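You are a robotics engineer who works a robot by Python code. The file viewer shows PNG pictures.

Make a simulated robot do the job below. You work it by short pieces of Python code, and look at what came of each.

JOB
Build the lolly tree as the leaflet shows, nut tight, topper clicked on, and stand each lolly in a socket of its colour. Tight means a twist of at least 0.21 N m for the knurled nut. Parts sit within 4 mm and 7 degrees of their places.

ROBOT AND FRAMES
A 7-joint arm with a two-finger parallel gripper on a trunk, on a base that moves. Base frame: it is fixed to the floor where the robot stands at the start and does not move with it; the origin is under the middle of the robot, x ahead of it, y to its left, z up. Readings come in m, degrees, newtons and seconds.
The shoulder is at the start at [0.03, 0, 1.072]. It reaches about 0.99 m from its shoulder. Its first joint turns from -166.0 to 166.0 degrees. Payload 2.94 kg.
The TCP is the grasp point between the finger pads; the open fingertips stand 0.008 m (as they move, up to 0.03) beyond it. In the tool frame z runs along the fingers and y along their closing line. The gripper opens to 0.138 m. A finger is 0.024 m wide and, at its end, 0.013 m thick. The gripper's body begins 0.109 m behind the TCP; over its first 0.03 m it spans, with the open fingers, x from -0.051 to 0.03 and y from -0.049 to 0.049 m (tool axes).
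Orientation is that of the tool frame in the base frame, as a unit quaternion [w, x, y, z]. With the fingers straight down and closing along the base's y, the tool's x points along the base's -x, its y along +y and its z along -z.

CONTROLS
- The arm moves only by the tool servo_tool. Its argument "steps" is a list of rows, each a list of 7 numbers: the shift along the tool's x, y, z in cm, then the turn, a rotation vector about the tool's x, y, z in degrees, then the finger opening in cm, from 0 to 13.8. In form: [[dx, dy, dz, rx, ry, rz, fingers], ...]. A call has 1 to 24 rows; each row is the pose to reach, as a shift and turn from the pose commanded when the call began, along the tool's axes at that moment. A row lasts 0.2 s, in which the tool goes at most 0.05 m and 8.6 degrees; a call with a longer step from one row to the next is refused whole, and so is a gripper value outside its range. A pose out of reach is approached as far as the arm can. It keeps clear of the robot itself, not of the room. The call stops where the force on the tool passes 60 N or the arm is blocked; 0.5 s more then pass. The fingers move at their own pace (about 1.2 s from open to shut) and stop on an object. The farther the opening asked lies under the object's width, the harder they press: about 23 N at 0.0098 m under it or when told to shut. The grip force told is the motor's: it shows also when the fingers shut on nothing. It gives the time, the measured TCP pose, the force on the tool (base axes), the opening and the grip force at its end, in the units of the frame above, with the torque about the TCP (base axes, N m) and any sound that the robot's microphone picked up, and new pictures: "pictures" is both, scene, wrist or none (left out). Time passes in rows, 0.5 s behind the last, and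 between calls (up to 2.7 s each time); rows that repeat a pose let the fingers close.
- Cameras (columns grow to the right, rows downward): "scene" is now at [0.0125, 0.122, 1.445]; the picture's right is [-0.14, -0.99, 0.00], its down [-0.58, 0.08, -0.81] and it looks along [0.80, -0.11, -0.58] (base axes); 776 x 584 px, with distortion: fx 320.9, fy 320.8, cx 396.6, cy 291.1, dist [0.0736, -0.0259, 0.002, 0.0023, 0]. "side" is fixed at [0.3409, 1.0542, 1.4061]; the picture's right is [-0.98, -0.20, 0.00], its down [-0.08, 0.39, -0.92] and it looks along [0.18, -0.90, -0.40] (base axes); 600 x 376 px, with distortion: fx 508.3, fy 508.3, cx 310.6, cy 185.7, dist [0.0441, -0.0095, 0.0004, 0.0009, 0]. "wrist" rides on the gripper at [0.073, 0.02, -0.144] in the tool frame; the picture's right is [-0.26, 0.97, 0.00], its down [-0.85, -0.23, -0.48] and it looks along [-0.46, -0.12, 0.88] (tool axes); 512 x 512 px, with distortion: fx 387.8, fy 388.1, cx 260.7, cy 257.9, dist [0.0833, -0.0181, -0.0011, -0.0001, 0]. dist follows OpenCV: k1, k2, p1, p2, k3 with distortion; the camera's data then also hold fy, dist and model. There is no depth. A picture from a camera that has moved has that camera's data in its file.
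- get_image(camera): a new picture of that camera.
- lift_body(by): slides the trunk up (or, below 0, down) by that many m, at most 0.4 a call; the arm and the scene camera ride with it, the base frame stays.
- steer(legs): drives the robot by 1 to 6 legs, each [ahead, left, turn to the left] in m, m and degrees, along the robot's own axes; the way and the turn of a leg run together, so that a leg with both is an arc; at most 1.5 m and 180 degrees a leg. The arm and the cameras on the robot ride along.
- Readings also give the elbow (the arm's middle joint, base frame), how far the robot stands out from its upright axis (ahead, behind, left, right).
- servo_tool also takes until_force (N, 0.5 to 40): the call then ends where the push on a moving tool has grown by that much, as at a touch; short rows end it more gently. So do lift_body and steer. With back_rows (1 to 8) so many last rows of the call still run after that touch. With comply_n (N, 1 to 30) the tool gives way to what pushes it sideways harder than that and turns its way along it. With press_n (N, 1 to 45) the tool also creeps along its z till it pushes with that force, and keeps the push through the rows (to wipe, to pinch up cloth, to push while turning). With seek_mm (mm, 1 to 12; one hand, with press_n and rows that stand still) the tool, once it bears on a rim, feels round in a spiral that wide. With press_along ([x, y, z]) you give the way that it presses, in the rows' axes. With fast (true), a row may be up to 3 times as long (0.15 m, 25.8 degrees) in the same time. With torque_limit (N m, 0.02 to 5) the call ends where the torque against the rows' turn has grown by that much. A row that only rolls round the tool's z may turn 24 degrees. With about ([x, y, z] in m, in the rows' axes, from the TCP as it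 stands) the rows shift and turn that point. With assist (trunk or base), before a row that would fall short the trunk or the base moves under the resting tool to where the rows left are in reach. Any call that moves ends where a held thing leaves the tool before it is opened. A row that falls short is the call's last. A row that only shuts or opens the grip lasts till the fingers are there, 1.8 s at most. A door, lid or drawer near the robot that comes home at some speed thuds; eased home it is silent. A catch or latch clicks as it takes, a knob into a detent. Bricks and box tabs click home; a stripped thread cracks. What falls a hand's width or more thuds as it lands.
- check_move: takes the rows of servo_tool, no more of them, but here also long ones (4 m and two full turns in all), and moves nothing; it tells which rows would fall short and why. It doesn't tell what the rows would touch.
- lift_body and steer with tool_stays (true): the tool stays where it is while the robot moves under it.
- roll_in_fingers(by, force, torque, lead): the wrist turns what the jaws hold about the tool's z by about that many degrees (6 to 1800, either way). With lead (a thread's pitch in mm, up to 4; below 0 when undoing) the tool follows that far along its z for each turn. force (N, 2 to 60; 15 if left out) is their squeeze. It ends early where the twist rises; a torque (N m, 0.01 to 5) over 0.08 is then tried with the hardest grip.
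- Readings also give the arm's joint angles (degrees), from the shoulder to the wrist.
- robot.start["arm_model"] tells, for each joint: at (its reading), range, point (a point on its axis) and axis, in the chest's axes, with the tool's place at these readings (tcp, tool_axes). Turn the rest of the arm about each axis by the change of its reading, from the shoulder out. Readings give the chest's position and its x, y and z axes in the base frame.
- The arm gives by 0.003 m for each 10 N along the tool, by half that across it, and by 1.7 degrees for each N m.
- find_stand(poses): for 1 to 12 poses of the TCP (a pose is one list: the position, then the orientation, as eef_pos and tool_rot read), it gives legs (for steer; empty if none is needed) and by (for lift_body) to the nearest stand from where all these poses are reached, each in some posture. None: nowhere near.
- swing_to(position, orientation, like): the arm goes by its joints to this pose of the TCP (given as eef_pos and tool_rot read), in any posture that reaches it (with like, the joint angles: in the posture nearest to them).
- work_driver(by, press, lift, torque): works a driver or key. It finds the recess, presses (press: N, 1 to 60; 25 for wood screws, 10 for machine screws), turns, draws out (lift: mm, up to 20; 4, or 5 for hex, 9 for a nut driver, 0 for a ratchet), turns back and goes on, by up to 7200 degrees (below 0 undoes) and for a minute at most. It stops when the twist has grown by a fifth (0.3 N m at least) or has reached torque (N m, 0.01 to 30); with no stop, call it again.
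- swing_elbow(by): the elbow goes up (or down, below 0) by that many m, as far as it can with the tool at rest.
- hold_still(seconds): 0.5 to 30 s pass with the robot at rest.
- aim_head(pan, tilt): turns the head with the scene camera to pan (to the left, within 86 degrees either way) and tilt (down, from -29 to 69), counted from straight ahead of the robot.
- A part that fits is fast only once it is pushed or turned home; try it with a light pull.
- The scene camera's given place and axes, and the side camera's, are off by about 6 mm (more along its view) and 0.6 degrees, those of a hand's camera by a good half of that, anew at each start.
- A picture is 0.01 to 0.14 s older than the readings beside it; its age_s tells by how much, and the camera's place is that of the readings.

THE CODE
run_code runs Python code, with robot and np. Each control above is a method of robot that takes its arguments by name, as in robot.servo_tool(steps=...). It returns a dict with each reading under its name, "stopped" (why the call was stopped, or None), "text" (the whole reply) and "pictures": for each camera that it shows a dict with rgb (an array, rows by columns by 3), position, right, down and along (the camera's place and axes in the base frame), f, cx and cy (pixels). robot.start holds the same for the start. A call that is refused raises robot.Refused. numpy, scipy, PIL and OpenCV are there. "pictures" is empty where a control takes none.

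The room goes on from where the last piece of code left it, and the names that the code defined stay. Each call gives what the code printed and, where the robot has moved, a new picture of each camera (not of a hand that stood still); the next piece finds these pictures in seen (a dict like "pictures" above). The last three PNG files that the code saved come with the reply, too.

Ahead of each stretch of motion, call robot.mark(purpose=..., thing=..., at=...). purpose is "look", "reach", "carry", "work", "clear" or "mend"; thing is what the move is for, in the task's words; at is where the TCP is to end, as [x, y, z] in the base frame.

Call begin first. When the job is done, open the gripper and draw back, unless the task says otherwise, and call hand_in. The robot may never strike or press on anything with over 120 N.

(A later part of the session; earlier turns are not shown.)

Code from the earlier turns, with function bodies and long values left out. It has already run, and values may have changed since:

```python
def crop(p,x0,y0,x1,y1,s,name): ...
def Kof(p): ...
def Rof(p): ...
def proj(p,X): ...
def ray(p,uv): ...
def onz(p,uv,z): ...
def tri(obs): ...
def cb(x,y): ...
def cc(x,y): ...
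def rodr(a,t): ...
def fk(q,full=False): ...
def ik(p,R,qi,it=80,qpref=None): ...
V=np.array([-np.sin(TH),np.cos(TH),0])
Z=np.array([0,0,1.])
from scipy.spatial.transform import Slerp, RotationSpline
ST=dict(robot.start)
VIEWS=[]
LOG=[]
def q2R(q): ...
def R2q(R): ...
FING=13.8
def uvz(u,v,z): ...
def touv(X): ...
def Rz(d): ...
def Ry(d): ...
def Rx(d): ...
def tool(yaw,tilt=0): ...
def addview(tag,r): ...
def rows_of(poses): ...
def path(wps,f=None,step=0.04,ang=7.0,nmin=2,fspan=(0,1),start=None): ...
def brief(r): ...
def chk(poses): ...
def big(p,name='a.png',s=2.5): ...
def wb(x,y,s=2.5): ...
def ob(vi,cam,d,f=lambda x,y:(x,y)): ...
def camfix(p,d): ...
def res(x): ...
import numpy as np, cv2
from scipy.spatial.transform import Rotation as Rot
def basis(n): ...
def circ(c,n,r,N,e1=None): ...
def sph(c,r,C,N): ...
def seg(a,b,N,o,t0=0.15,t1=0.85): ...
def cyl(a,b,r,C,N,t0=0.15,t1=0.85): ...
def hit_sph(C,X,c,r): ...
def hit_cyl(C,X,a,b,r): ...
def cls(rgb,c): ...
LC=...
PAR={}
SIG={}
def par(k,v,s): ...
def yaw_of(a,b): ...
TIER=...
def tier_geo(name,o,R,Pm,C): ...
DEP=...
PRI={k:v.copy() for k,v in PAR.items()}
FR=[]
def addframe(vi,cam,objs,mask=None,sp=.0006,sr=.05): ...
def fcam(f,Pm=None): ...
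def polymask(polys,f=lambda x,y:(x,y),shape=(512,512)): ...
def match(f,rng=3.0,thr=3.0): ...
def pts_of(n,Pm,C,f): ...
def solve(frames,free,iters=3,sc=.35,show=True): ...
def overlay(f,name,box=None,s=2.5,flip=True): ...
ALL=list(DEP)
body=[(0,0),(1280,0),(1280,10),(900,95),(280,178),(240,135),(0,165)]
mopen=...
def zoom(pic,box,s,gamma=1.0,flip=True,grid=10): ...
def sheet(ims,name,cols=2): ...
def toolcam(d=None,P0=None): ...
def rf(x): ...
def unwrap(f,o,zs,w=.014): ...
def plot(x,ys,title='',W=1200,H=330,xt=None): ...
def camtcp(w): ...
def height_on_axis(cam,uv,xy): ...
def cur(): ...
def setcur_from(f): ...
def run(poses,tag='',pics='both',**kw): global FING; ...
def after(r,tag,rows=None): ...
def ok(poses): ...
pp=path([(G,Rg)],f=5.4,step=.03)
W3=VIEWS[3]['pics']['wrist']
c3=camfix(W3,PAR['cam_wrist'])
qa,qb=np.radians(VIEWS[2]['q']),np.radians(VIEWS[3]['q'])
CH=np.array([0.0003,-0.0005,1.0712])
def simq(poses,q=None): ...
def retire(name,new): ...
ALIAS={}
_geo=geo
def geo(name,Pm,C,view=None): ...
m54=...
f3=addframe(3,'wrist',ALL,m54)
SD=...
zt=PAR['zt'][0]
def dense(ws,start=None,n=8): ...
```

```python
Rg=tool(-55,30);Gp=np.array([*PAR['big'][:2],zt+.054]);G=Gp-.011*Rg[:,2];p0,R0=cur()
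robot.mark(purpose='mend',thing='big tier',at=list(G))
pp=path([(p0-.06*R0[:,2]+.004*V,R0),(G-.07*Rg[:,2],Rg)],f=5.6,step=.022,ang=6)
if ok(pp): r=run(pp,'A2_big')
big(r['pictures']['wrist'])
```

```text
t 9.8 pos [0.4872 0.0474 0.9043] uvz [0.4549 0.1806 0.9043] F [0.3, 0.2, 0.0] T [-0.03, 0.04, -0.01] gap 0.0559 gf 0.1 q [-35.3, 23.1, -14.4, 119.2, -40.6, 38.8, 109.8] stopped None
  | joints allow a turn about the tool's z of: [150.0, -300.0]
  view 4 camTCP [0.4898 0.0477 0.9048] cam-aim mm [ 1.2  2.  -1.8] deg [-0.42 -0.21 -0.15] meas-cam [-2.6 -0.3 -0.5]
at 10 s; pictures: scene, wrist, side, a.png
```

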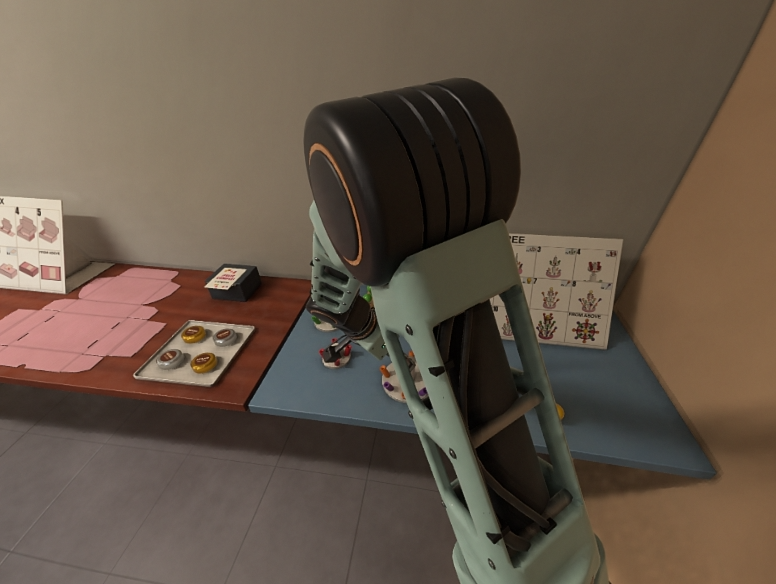

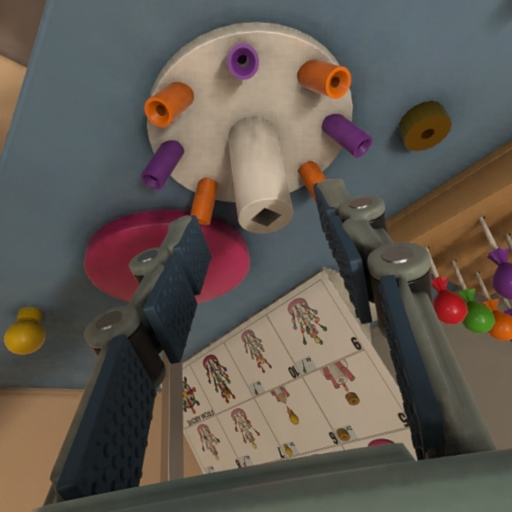

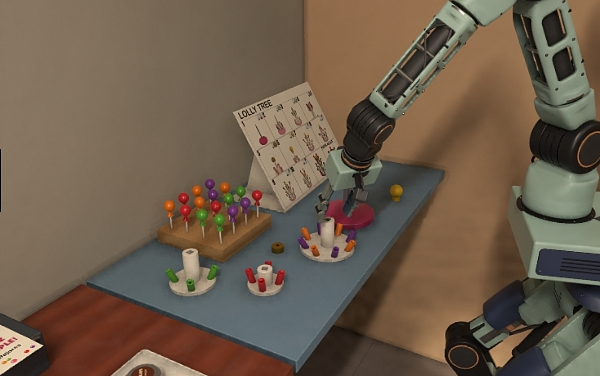

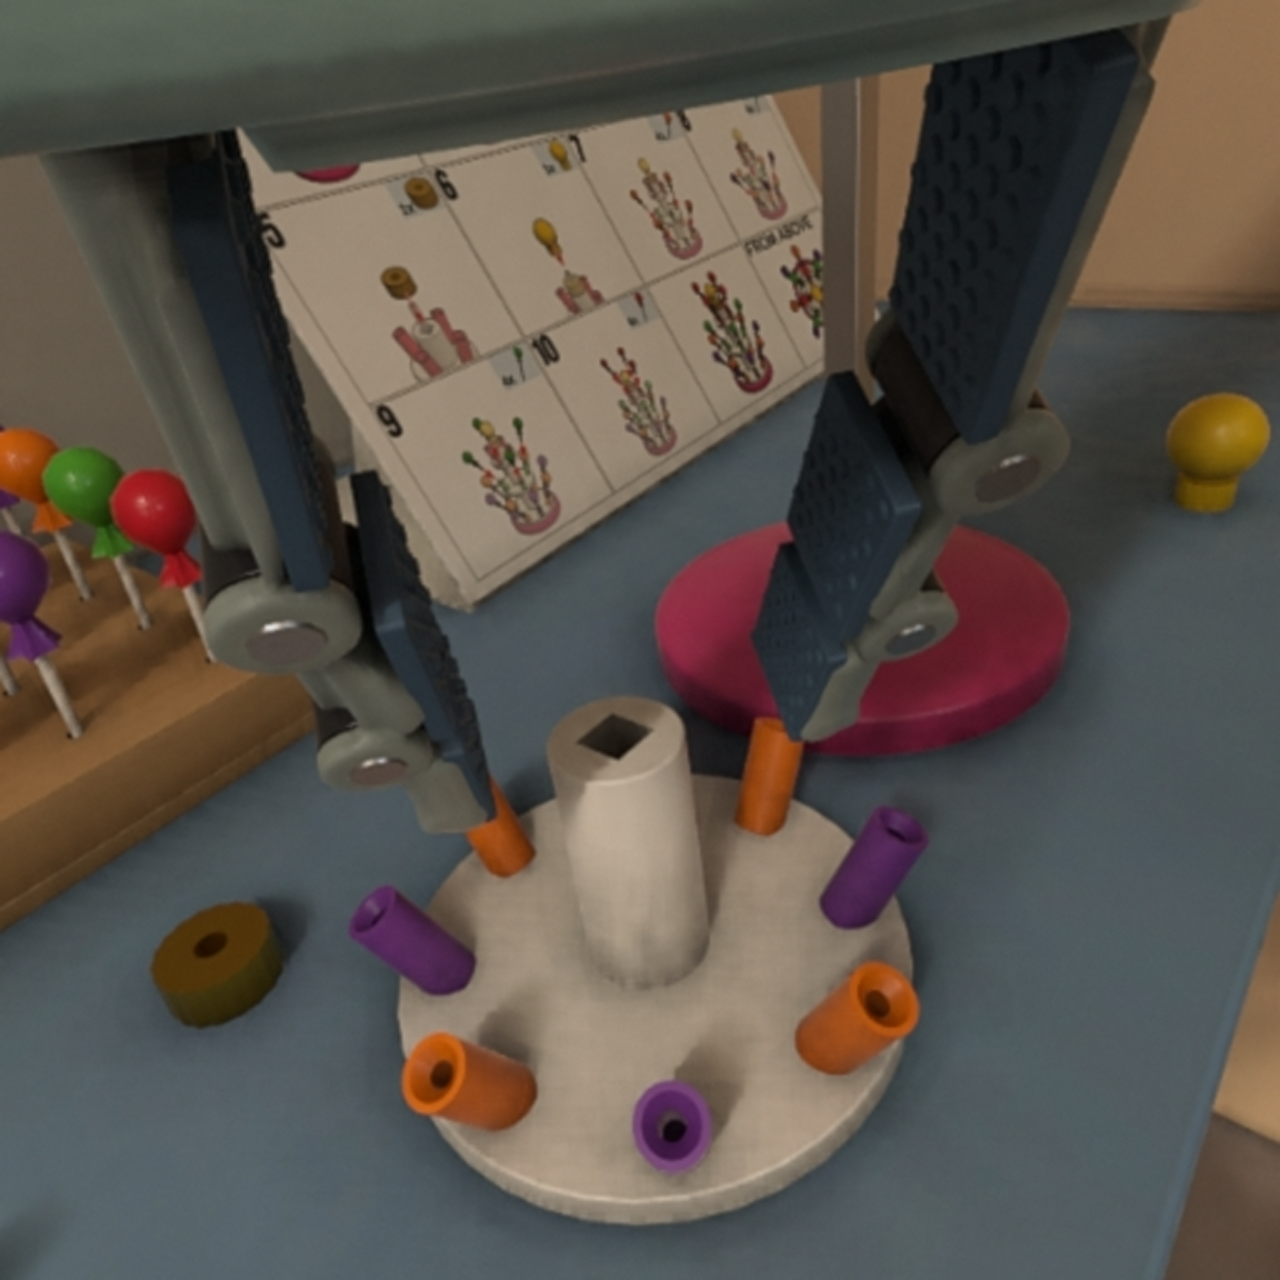

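```python
L70=np.array([(10,150),(210,130),(280,490),(320,475),(445,730),(458,830),(385,843),(265,795),(240,690),(125,650),(125,500)],float)
L54=np.array([(45,150),(245,128),(345,475),(390,470),(490,730),(502,822),(428,833),(325,785),(305,675),(212,640),(205,530)],float)
R70=np.array([(960,40),(1190,10),(1185,100),(1100,380),(1135,430),(1005,600),(890,720),(830,732),(785,635),(820,530),(885,352),(915,320),(940,290)],float)
R54=np.array([(925,55),(1165,15),(1150,100),(1035,395),(1063,450),(955,620),(850,730),(788,748),(745,640),(778,530),(822,375),(858,345),(885,290)],float)
def fmask(g):
    if g>.11: return mopen
    t=(.0694-g)/(.0694-.0537);return polymask([body,L70+(L54-L70)*t,R70+(R54-R70)*t],wb)
def refine(frames=None,free=None,sched=((2,.4),(1.5,.35)),show=()):
    global SD
    frames=FR if frames is None else frames;free=list(PAR) if free is None else free
    for rng,sc in sched:
        for f in frames: match(f,rng)
        SD=solve(frames,free,2,sc,show=(rng,sc)==sched[-1])
    for k in show: print(k,(PAR[k]*1000).round(2),'+-',(SD[k]*1000).round(2) if k in SD else '')
WIDE=((5,2),(3,1),(2,.5))
f4=addframe(4,'wrist',ALL,fmask(.056))
refine([f4],[f4['key']],WIDE)
refine(show=['zt','big','big_d','base','cam_wrist']+[f['key'] for f in FR if f['cam']=='wrist'])
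setcur_from(f4);zt=PAR['zt'][0]
ims=[]
for fi,z0,z1 in [(-1,.88,.93)]:
    ls,im,az=unwrap(f4,np.array([*PAR['base'][:2],0]),np.linspace(z0,z1,60));ims.append(plot(ls*1000,im.mean(0).T,'az %.2f'%az))
    g=np.linalg.norm(np.gradient(im.mean(0),axis=0),axis=1);pk=[i for i in range(1,len(g)-1) if g[i]>g[i-1] and g[i]>g[i+1] and g[i]>.08*g.max()];print(az,ls[pk]*1000,g[pk])
sheet(ims,'b.png',1)
Gp=np.array([*PAR['big'][:2],zt+.054]);G=Gp-.011*Rg[:,2]
robot.mark(purpose='reach',thing='big tier',at=list(G))
pp=path([(G,Rg)],f=5.0,step=.018)
if ok(pp): r=run(pp,'G2_big')
big(r['pictures']['wrist'])
```

```text
n 423 median|r| 0.197 >1px 0.035
n 4914 median|r| 0.17 >1px 0.043
zt [781.77] +- [0.7]
big [ 512.8    12.16   -0.   -321.3 ] +- [0.54 0.53 0.01 1.4 ]
big_d [ 65.58   7.64  15.9   74.5    6.26  66.42  33.32 492.79] +- [0.13 0.19 0.05 0.17 0.06 0.12 0.13 3.44]
base [ 491.05 -153.41 -312.62] +- [0.56 0.55 4.64]
cam_wrist [ 0.74  0.36  2.36 -5.92 -1.96 -1.5 ] +- [0.29 0.38 0.73 0.7  1.08 0.88]
v0wrist [ 0.5   0.56  0.06 -0.52  0.28 -0.32] +- [0.5  0.48 0.47 0.74 0.74 0.69]
v1wrist [ 0.04 -0.31 -0.22  0.95  0.01  0.52] +- [0.34 0.35 0.33 0.59 0.54 0.47]
v2wrist [ 0.2  -0.5   0.31 -0.41  1.29 -1.28] +- [0.37 0.33 0.32 0.55 0.57 0.49]
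v3wrist [-0.06  0.48 -0.13  0.47 -0.66  0.72] +- [0.34 0.33 0.34 0.55 0.58 0.51]
v4wrist [-0.91  0.21 -0.07 -0.61 -0.97  0.33] +- [0.41 0.35 0.35 0.61 0.56 0.52]
-79.15431504756016 [-9.3 -8.  -6.5 -2.8 -1.7  8.   9.4 10.8] [1.176  1.6053 0.8787 2.2101 4.6592 4.4077 1.7    2.0424]
t 11.8 pos [0.5087 0.0168 0.8424] uvz [0.4841 0.1572 0.8424] F [0.0, 0.8, 0.0] T [0.03, -0.01, -0.03] gap 0.0507 gf 0.0 q [-32.5, 32.0, -17.4, 118.9, -44.1, 28.5, 112.1] stopped None
  | joints allow a turn about the tool's z of: [150.0, -300.0]
  view 5 camTCP [0.508  0.0166 0.846 ] cam-aim mm [-1.6 -0.1  0.7] deg [0.09 0.01 0.09] meas-cam [ 0.7  0.2 -3.6]
at 12 s; pictures: scene, wrist, side, b.png, a.png
```

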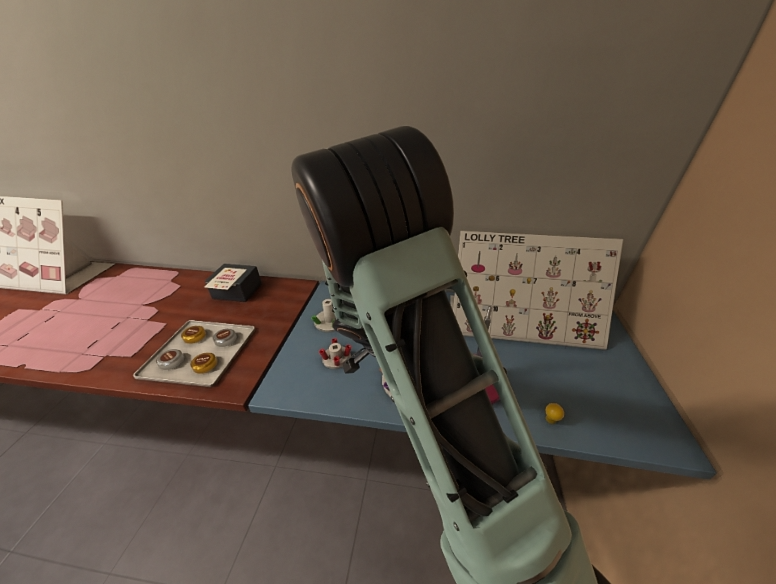

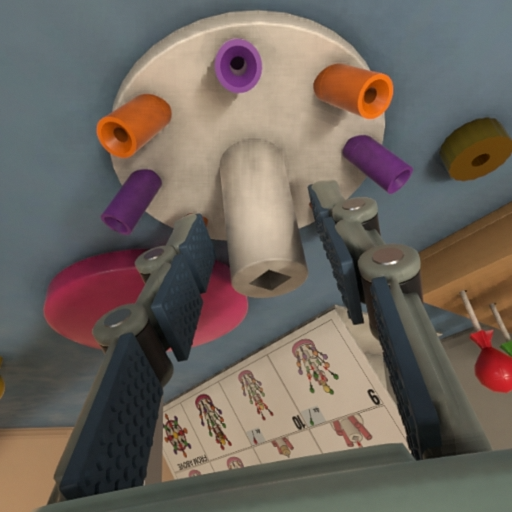

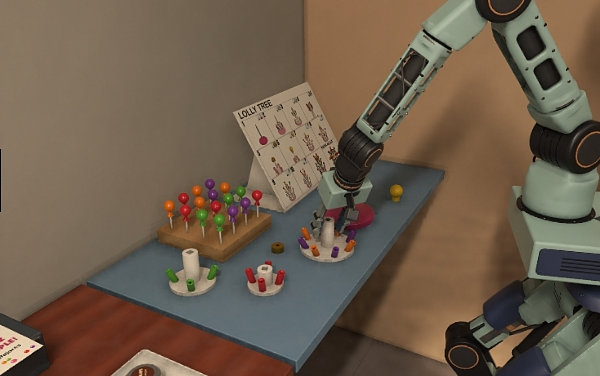

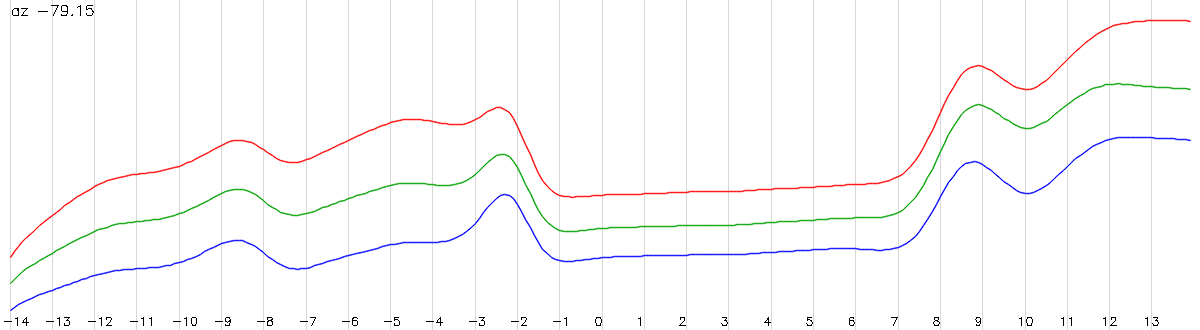

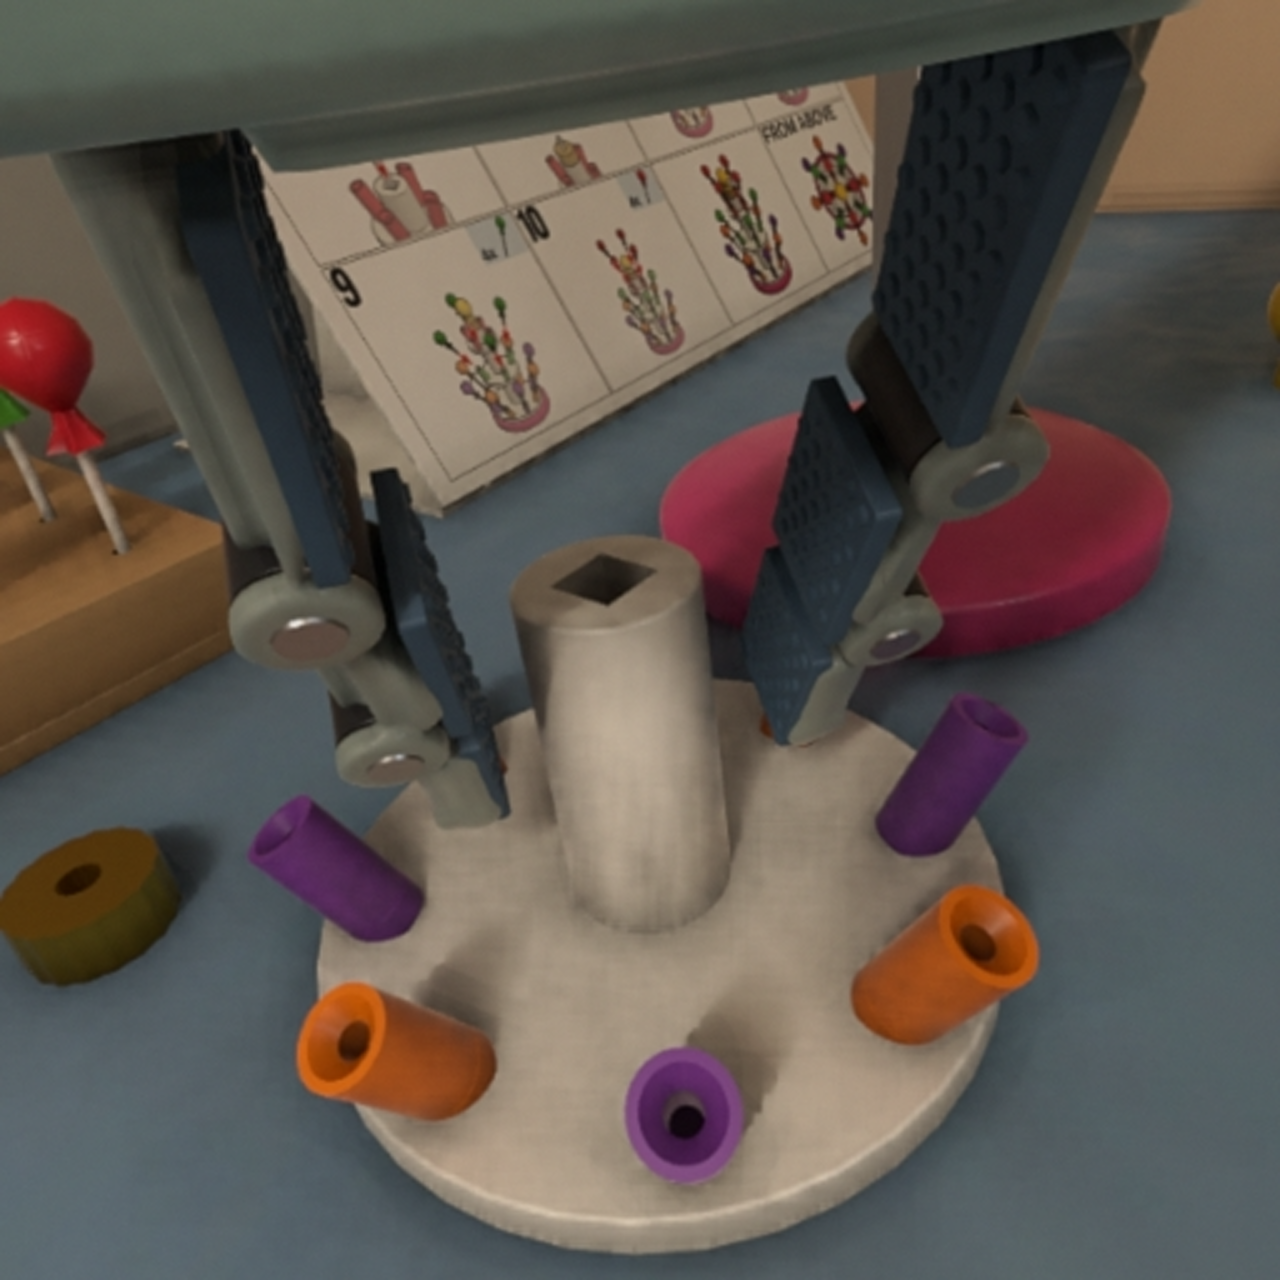

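```python
f5=addframe(5,'wrist',ALL,fmask(.0507))
refine([f5],[f5['key']],WIDE)
refine(show=['zt','big','big_d','base','cam_wrist','v5wrist'])
setcur_from(f5);zt=PAR['zt'][0]
PAR['base'][2]=PRI['base'][2]=np.radians(-18.2)
p0,R0=cur();print('hub in tool',R0.T@(np.array([*PAR['big'][:2],zt+.054])-p0))
Tb=(R0.T@(np.array([*PAR['big'][:2],zt])-p0),R0.T@Rz(np.degrees(PAR['big'][3])))
robot.mark(purpose='reach',thing='big tier',at=list(p0))
r=run([(p0,R0,2.0)],'grip_big')
```

```text
n 281 median|r| 0.23 >1px 0.039
n 5190 median|r| 0.173 >1px 0.042
zt [782.02] +- [0.65]
big [ 512.71   12.3     0.   -321.2 ] +- [0.47 0.5  0.01 1.32]
big_d [ 65.51   7.69  15.87  74.54   6.29  66.35  33.3  491.12] +- [0.12 0.17 0.04 0.15 0.05 0.11 0.11 2.83]
base [ 491.04 -153.26 -312.72] +- [0.5  0.51 4.63]
cam_wrist [ 0.76  0.35  2.42 -6.04 -1.86 -1.74] +- [0.28 0.38 0.69 0.64 1.04 0.83]
v5wrist [-0.08 -0.46  0.53 -0.03 -0.2  -0.17] +- [0.34 0.31 0.32 0.59 0.56 0.5 ]
hub in tool [-0.0006  0.0014  0.0111]
t 12.6 pos [0.509  0.0169 0.8425] uvz [0.4843 0.1574 0.8425] F [0.7, 0.2, -0.1] T [0.02, 0.05, 0.02] gap 0.0317 gf 23.1 q [-32.5, 31.9, -17.5, 118.9, -44.1, 28.4, 112.2] stopped None
  | mean force: [-0.14, 0.18, -0.13] | joints allow a turn about the tool's z of: [150.0, -300.0]
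  view 6 camTCP [0.5083 0.0167 0.8461] cam-aim mm [0.2 0.3 0.8] deg [ 0.04 -0.08  0.03] meas-cam [ 0.7  0.2 -3.6]
at 13 s; pictures: scene, wrist, side
```

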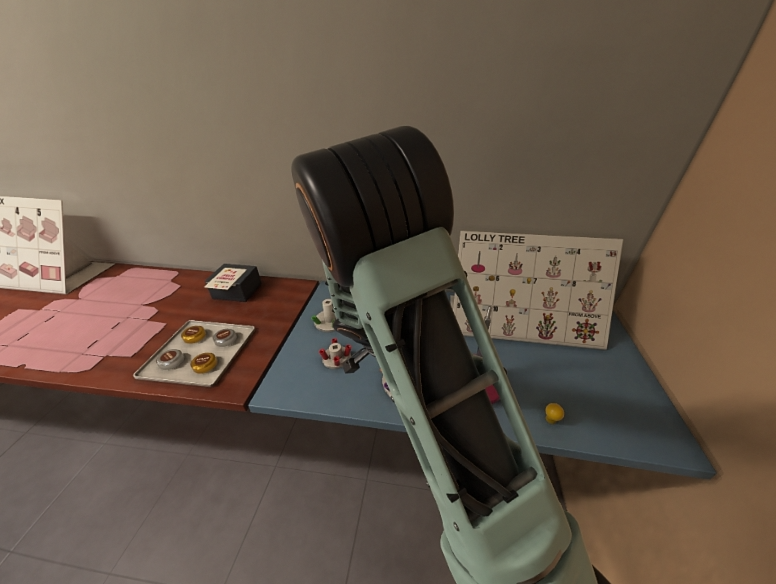

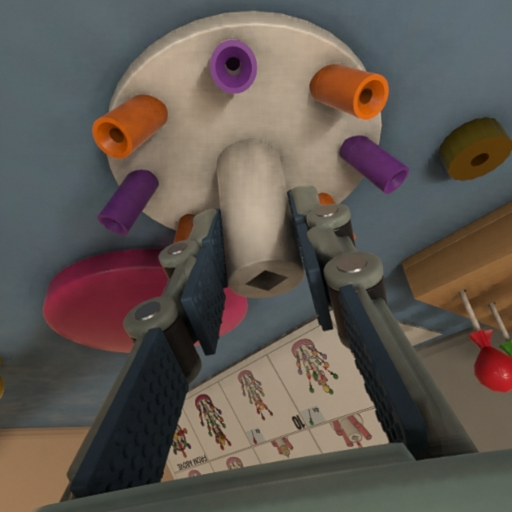

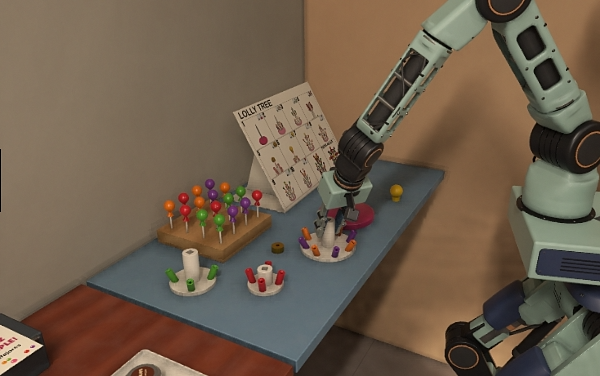

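```python
HELD={}
_geo2=geo
def geo(name,Pm,C,view=None):
    if name in HELD:
        kind,R0=HELD[name];x=Pm[name];R=Rot.from_rotvec(x[3:]).as_matrix()@R0
        return HGEO[kind](kind,x[:3],R,Pm,C)
    return _geo2(name,Pm,C,view)
HGEO={k:tier_geo for k in TIER}
def addheld(kind,tag,o,R,sp=.004,sr=3):
    n=kind+'#'+str(tag);HELD[n]=(kind,R);par(n,np.r_[o,0,0,0],[sp]*3+[np.radians(sr)]*3);PRI[n]=PAR[n].copy()
    DEP[n]=[n]+([kind+'_d','rs'] if kind in TIER else []);return n
def heldpose(n): return PAR[n][:3].copy(),Rot.from_rotvec(PAR[n][3:]).as_matrix()@HELD[n][1]
def ypr(R): return Rot.from_matrix(R).as_euler('ZYX',degrees=True).round(2)
STATIC=[n for n in ALL if n!='big']
def measure_held(kind,Tb,static,vi=None,name='a.png',addfr=True):
    vi=len(VIEWS)-1 if vi is None else vi
    f=addframe(vi,'wrist',static,fmask(VIEWS[vi]['gap']));p0,R0=camtcp(f['pic'])
    n=addheld(kind,vi,p0+R0@Tb[0],R0@Tb[1]);f['objs'].append(n)
    refine([f],[n,f['key']],WIDE+((1.5,.35),));setcur_from(f);p0,R0=cur();o,R=heldpose(n)
    Tn=(R0.T@(o-p0),R0.T@R)
    print(' view corr',(PAR[f['key']]*1000).round(2),'held at',o,'ypr',ypr(R),'+-',(SD[n]*1000).round(2),'\n moved in hand mm',((Tn[0]-Tb[0])*1000).round(2),'deg',np.degrees(Rot.from_matrix(Tn[1]@Tb[1].T).as_rotvec()).round(2))
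    overlay(f,name);return Tn,f,n
Tb,f6,n6=measure_held('big',Tb,STATIC)
def tcp_for(o,R,Tb): Rt=R@Tb[1].T;return o-Rt@Tb[0],Rt
POLE=lambda z:np.array([*PAR['base'][:2],z])
ztop=zt+.2385
Rb=Rz(np.degrees(PAR['base'][2]))
p0,R0=cur();p1,R1=tcp_for(POLE(ztop+.015),Rb,Tb)
robot.mark(purpose='carry',thing='big tier',at=list(tcp_for(POLE(zt+.017),Rb,Tb)[0]))
mid=p0+(p1-p0)*.3;mid[2]=p1[2]+.004
pp=path([(p0+Z*.12,R0),(mid,R1),(p1,R1)],step=.035)
for p,R,f in pp: print(touv(p+R@Tb[0]))
if ok(pp): r=run(pp,'big over pole')
```

```text
n 244 median|r| 0.206 >1px 0.016
 view corr [-0.15 -0.39  0.34  0.1   0.02 -0.17] held at [0.5115 0.0119 0.7821] ypr [-18.35   0.1    0.15] +- [0.14 0.12 0.15 1.35 1.2  0.97] 
 moved in hand mm [ 0.34 -1.52 -0.04] deg [ 0.02  0.18 -0.03]
[0.4882 0.1533 0.8004]
[0.4882 0.1533 0.8336]
[0.4882 0.1533 0.8669]
[0.4882 0.1533 0.9001]
[0.4886 0.1507 0.9332]
[0.4896 0.1444 0.9658]
[0.4911 0.1348 0.9976]
[0.4934 0.1204 1.0273]
[0.4979 0.0922 1.0395]
[0.5031 0.0594 1.0391]
[0.5083 0.0266 1.0379]
[0.5125 0.0004 1.0364]
[ 0.5143 -0.0111  1.0355]
t 15.6 pos [ 0.4884 -0.1496  1.0959] uvz [ 0.5107 -0.0083  1.0959] F [-0.4, 0.0, -3.3] T [0.03, 0.01, 0.01] gap 0.0317 gf 23.1 q [-13.4, 1.8, -19.6, 109.9, -27.9, 51.2, 63.2] stopped None
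  | joints allow a turn about the tool's z of: [110.0, -230.0]
  view 7 camTCP [ 0.4893 -0.1499  1.0987] cam-aim mm [ 1.6 -1.5 -0.2] deg [ 0.17  0.1  -0.17] meas-cam [-0.9  0.3 -2.8]
at 16 s; pictures: scene, wrist, side, a.png
```

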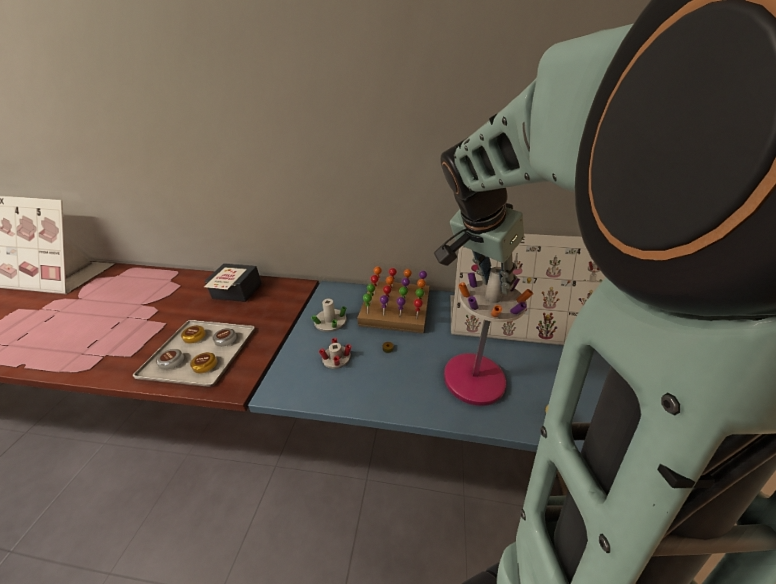

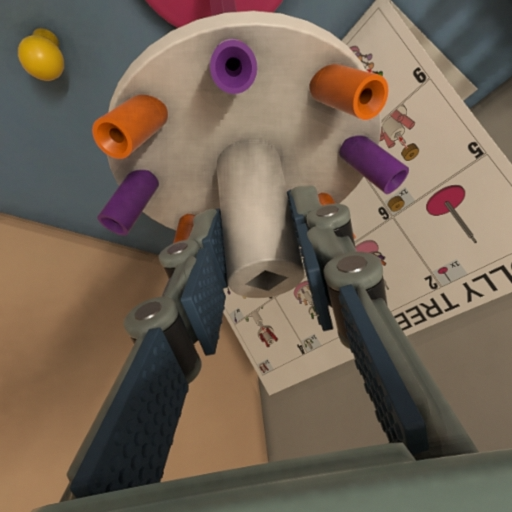

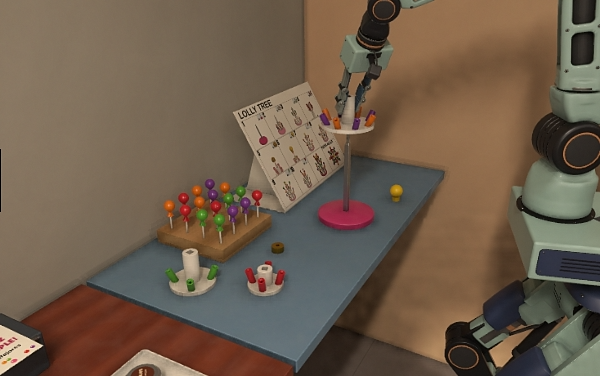

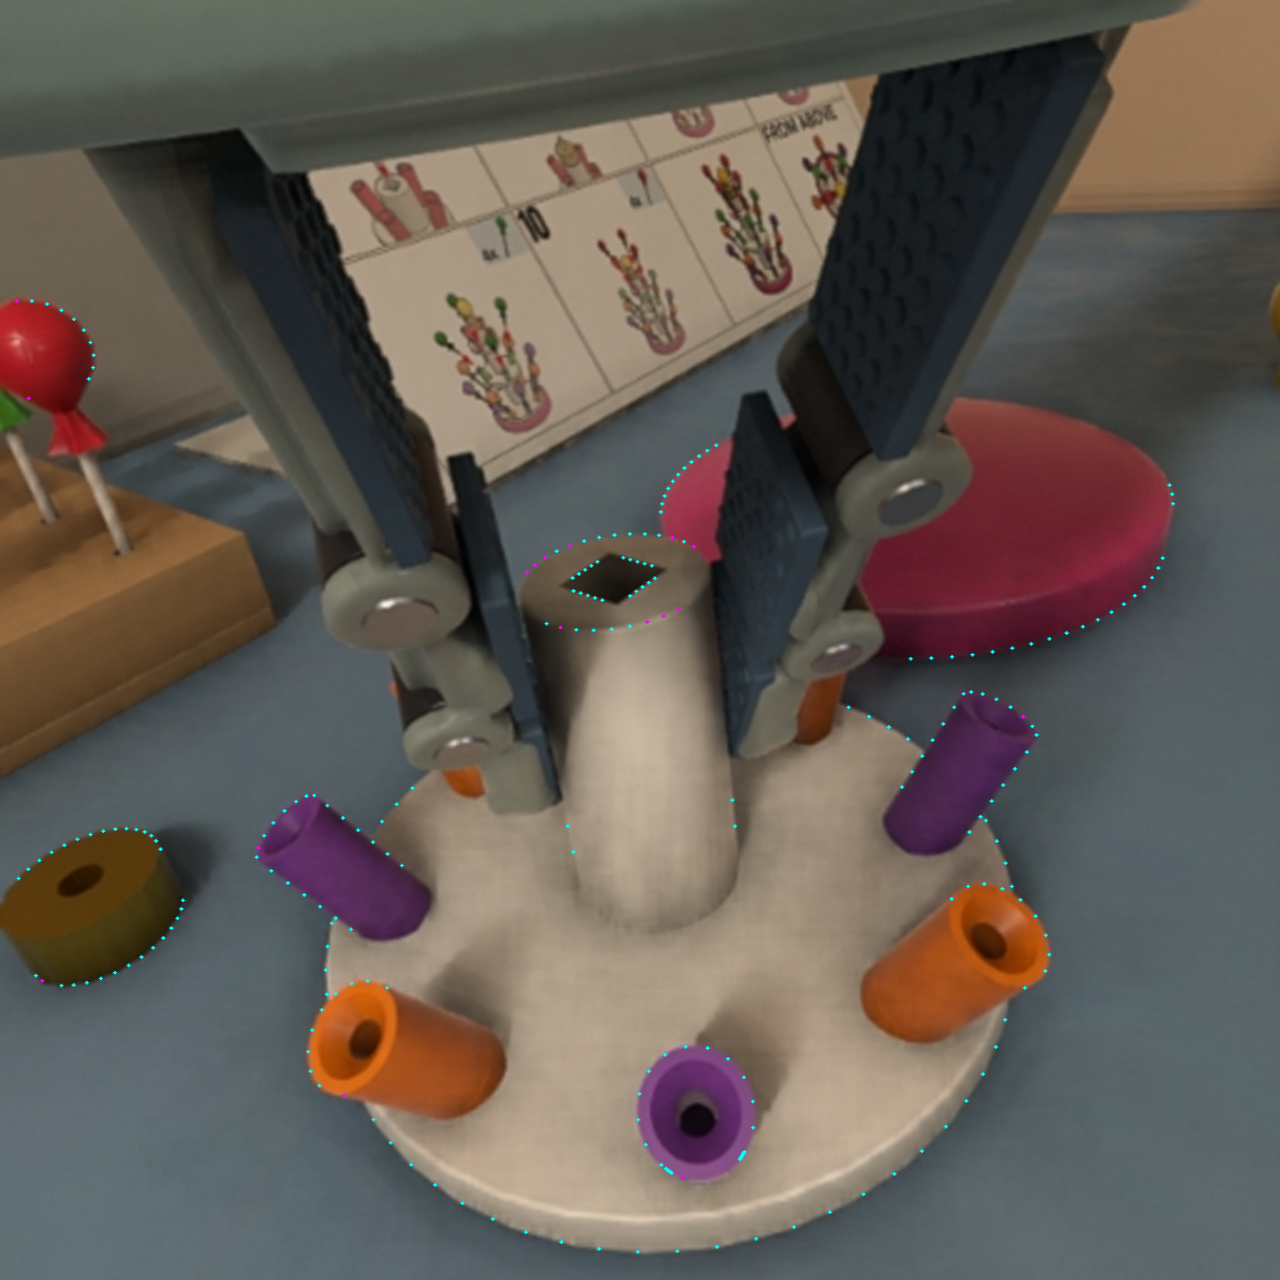

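```python
Tb,f7,n7=measure_held('big',Tb,['base','top'])
o,R=heldpose(n7);print('wrist: off pole mm',(o-POLE(ztop))*1000)
def cross_check(kind,o,R,static,vi=None,masks={}):
    vi=len(VIEWS)-1 if vi is None else vi
    n=addheld(kind,'x%d'%vi,o,R,sp=.01,sr=.1);fs=[]
    for c in('side','scene'):
        f=addframe(vi,c,static+[n],masks.get(c));FR.pop();fs.append(f)
    refine(fs,[n],((2,1),(1.5,.4)));o2,R2=heldpose(n);print(' fixed cams: held at',o2,'diff mm',((o2-o)*1000).round(2),'+-',(SD[n][:3]*1000).round(2));return fs
fs=cross_check('big',o,R,['base'])
overlay(fs[0],'b.png',(300,80,400,240),7)
```

```text
n 226 median|r| 0.204 >1px 0.009
 view corr [-0.14 -0.27 -0.37  0.23 -0.5   0.07] held at [ 0.4921 -0.1542  1.0352] ypr [-18.38   0.22   0.14] +- [0.19 0.27 0.37 1.39 1.26 1.07] 
 moved in hand mm [-0.   -0.05 -0.03] deg [ 0.01  0.05 -0.02]
wrist: off pole mm [ 1.0354 -0.9902 14.7251]
n 682 median|r| 0.171 >1px 0.063
 fixed cams: held at [ 0.492  -0.1545  1.0351] diff mm [-0.03 -0.27 -0.13] +- [0.15 0.16 0.14]
at 16 s; pictures: a.png, b.png
```

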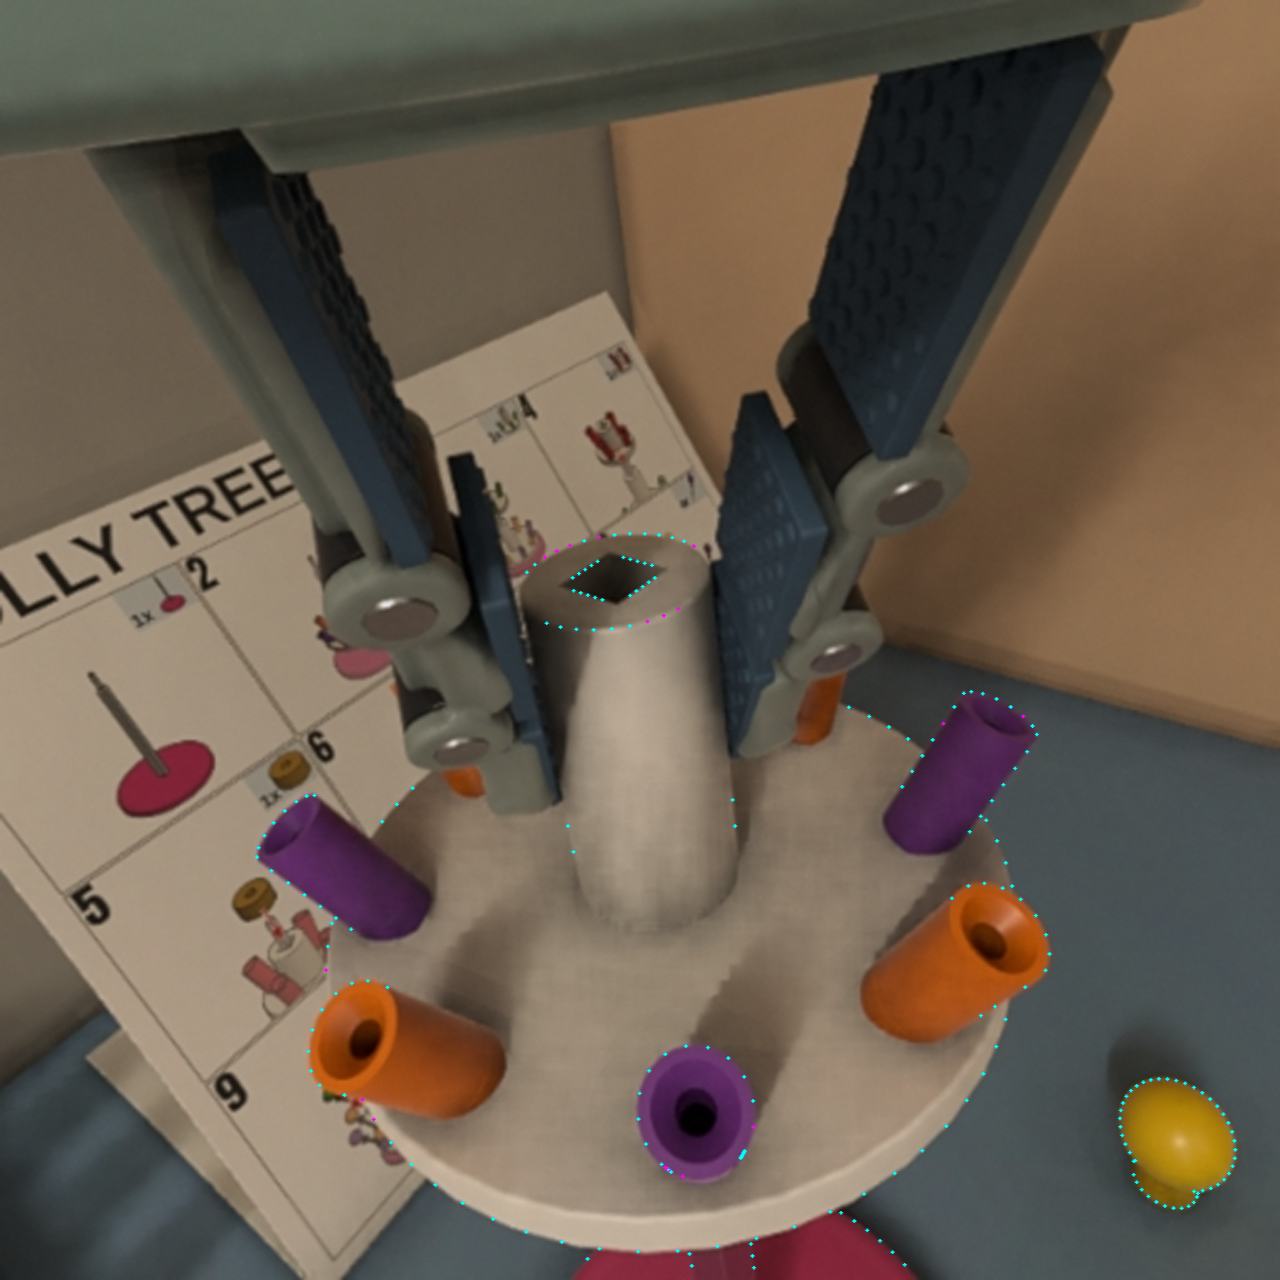

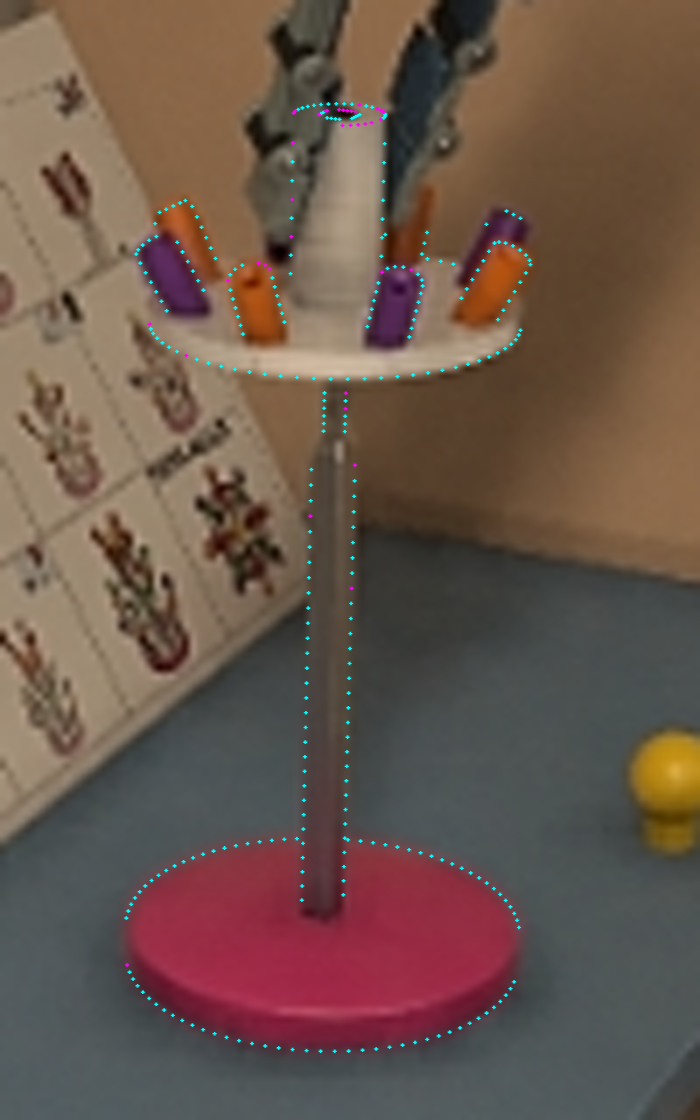

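```python
def line(p1,R1,n,f=None,p0=None,R0=None):
    if p0 is None: p0,R0=cur()
    sl=Slerp([0,1],Rot.from_matrix([R0,R1]))
    return [(p0+(p1-p0)*t,sl(t).as_matrix(),FING if f is None else f) for t in np.linspace(0,1,n+1)[1:]]
pa,Ra=tcp_for(POLE(ztop+.006),Rb,Tb);pb,_=tcp_for(POLE(.965),Rb,Tb)
pp=line(pa,Ra,2)+line(pb,Ra,12,p0=pa,R0=Ra)
if ok(pp): r=run(pp,'big on square',until_force=7)
Tb,f8,n8=measure_held('big',Tb,['base','top'])
print('off pole mm',(heldpose(n8)[0]-POLE(.965))*1000)
```

```text
t 18.8 pos [ 0.4864 -0.1475  1.0276] uvz [ 0.5082 -0.0068  1.0276] F [0.1, 0.0, -2.5] T [-0.01, 0.02, 0.02] gap 0.0317 gf 23.0 q [-13.1, 5.9, -19.8, 117.9, -31.9, 40.2, 70.2] stopped None
  | joints allow a turn about the tool's z of: [100.0, -240.0]
  view 8 camTCP [ 0.4881 -0.1481  1.0285] cam-aim mm [0.4 0.2 0.1] deg [ 0.03 -0.02  0.18] meas-cam [-1.7  0.6 -0.9]
n 225 median|r| 0.221 >1px 0.009
 view corr [ 0.04 -0.2  -0.53  0.18 -0.41  0.3 ] held at [ 0.4912 -0.1524  0.9652] ypr [-18.03  -0.01   0.1 ] +- [0.17 0.28 0.29 1.41 1.32 1.1 ] 
 moved in hand mm [0.02 0.04 0.01] deg [-0.06  0.03  0.01]
off pole mm [0.168  0.8326 0.1514]
at 19 s; pictures: scene, wrist, side, a.png
```

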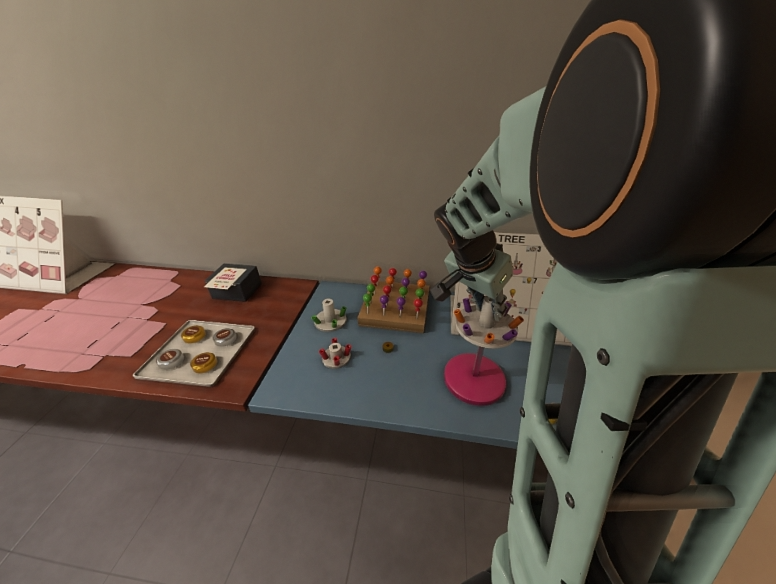

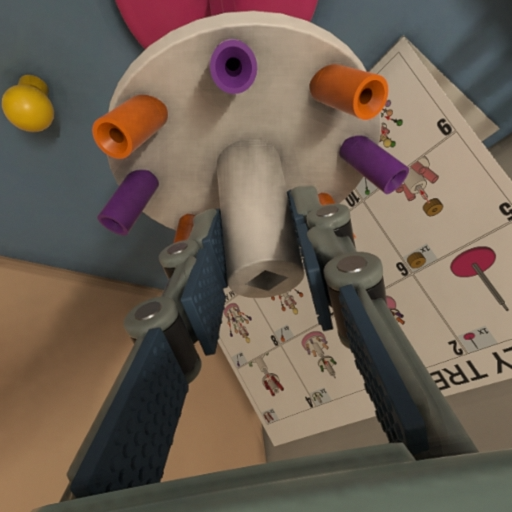

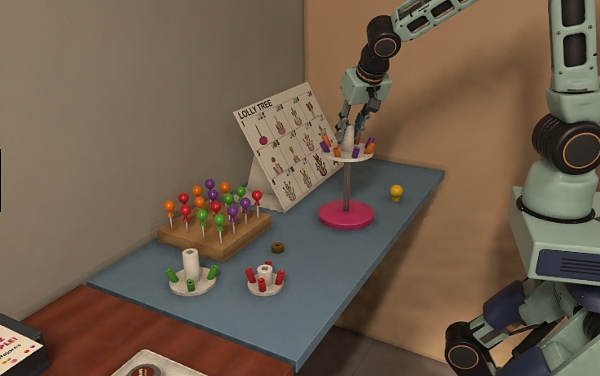

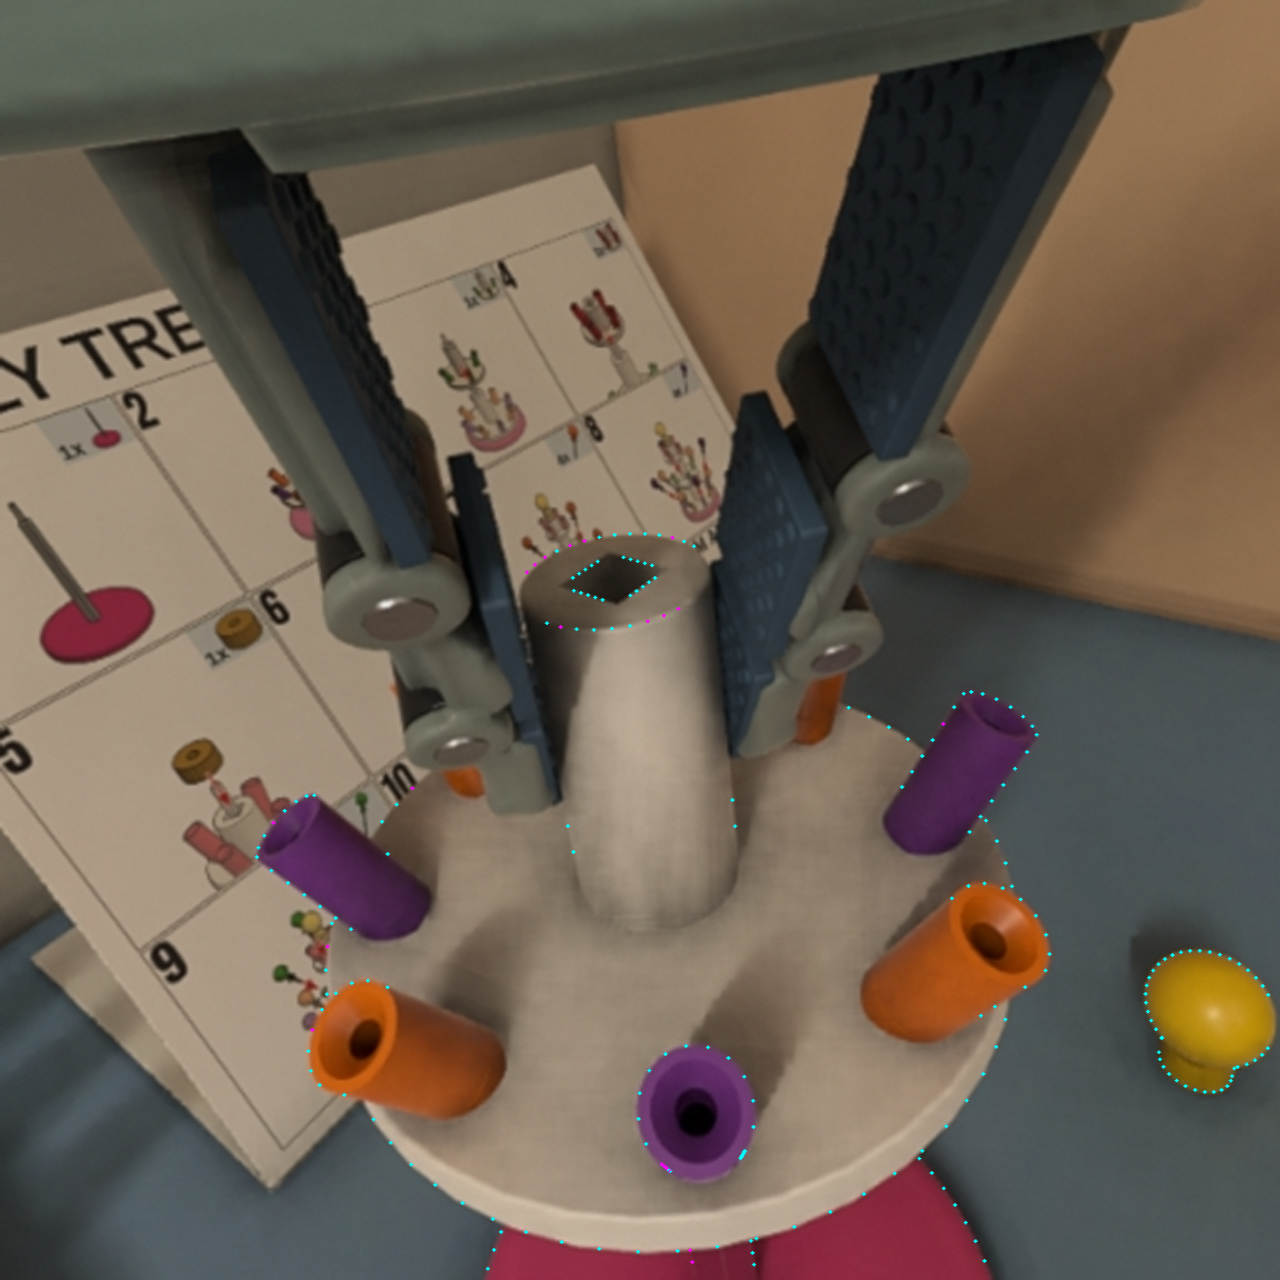

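```python
pa,Ra=tcp_for(POLE(.85)+[0,.0003,0],Rb,Tb)
pp=path([(pa,Ra)],step=.013)
if ok(pp): r=run(pp,'big half down')
if r['stopped'] is None and np.hypot(*r['ft_force'][:2])<4:
    pb,_=tcp_for(POLE(zt+.017-.004)+[0,.0003,0],Rb,Tb)
    pp=line(pb,Ra,12)
    if ok(pp): r=run(pp,'big seated',until_force=5)
Tb,f10,n10=measure_held('big',Tb,['base','top'])
print('off pole mm',(heldpose(n10)[0]-POLE(zt+.017))*1000)
```

```text
t 21.4 pos [ 0.4874 -0.1477  0.9124] uvz [ 0.5092 -0.0067  0.9124] F [0.1, 0.4, -1.5] T [0.03, 0.04, -0.02] gap 0.0317 gf 23.5 q [-15.6, 18.7, -23.8, 125.2, -41.9, 22.3, 85.9] stopped None
  | joints allow a turn about the tool's z of: [180.0, -280.0]
  view 9 camTCP [ 0.4883 -0.1476  0.9131] cam-aim mm [ 0.6  0.4 -0.3] deg [ 0.11 -0.04  0.24] meas-cam [-0.9 -0.1 -0.7]
t 24.4 pos [ 0.4873 -0.1488  0.8634] uvz [ 0.5095 -0.0078  0.8634] F [-0.5, 0.5, -2.2] T [0.08, 0.01, 0.01] gap 0.0317 gf 23.5 q [-20.2, 27.0, -29.2, 126.3, -46.3, 14.4, 94.6] stopped stopped in row 12: the force on the tool changed by as much as was asked; the commanded pose now lies on the row's line, as far along as the tool got
  | joints allow a turn about the tool's z of: [180.0, -290.0] | stopped in row 12: the force on the tool changed by as much as was asked; the commanded pose now lies on the row's line, as far along as the tool got
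  view 10 camTCP [ 0.4877 -0.1488  0.8655] cam-aim mm [-0.  -0.7  7.1] deg [-0.19 -0.05 -0.36] meas-cam [-0.4 -0.  -2.1]
n 200 median|r| 0.205 >1px 0.035
 view corr [ 0.25  0.08 -0.43  0.12 -0.03 -0.49] held at [ 0.491  -0.1534  0.8025] ypr [-18.56   0.13   0.08] +- [0.07 0.11 0.15 1.47 1.24 0.94] 
 moved in hand mm [ 0.15  0.05 -0.09] deg [-0.06  0.33  0.05]
off pole mm [-0.0421 -0.0984  3.4564]
at 24 s; pictures: scene, wrist, side, a.png
```

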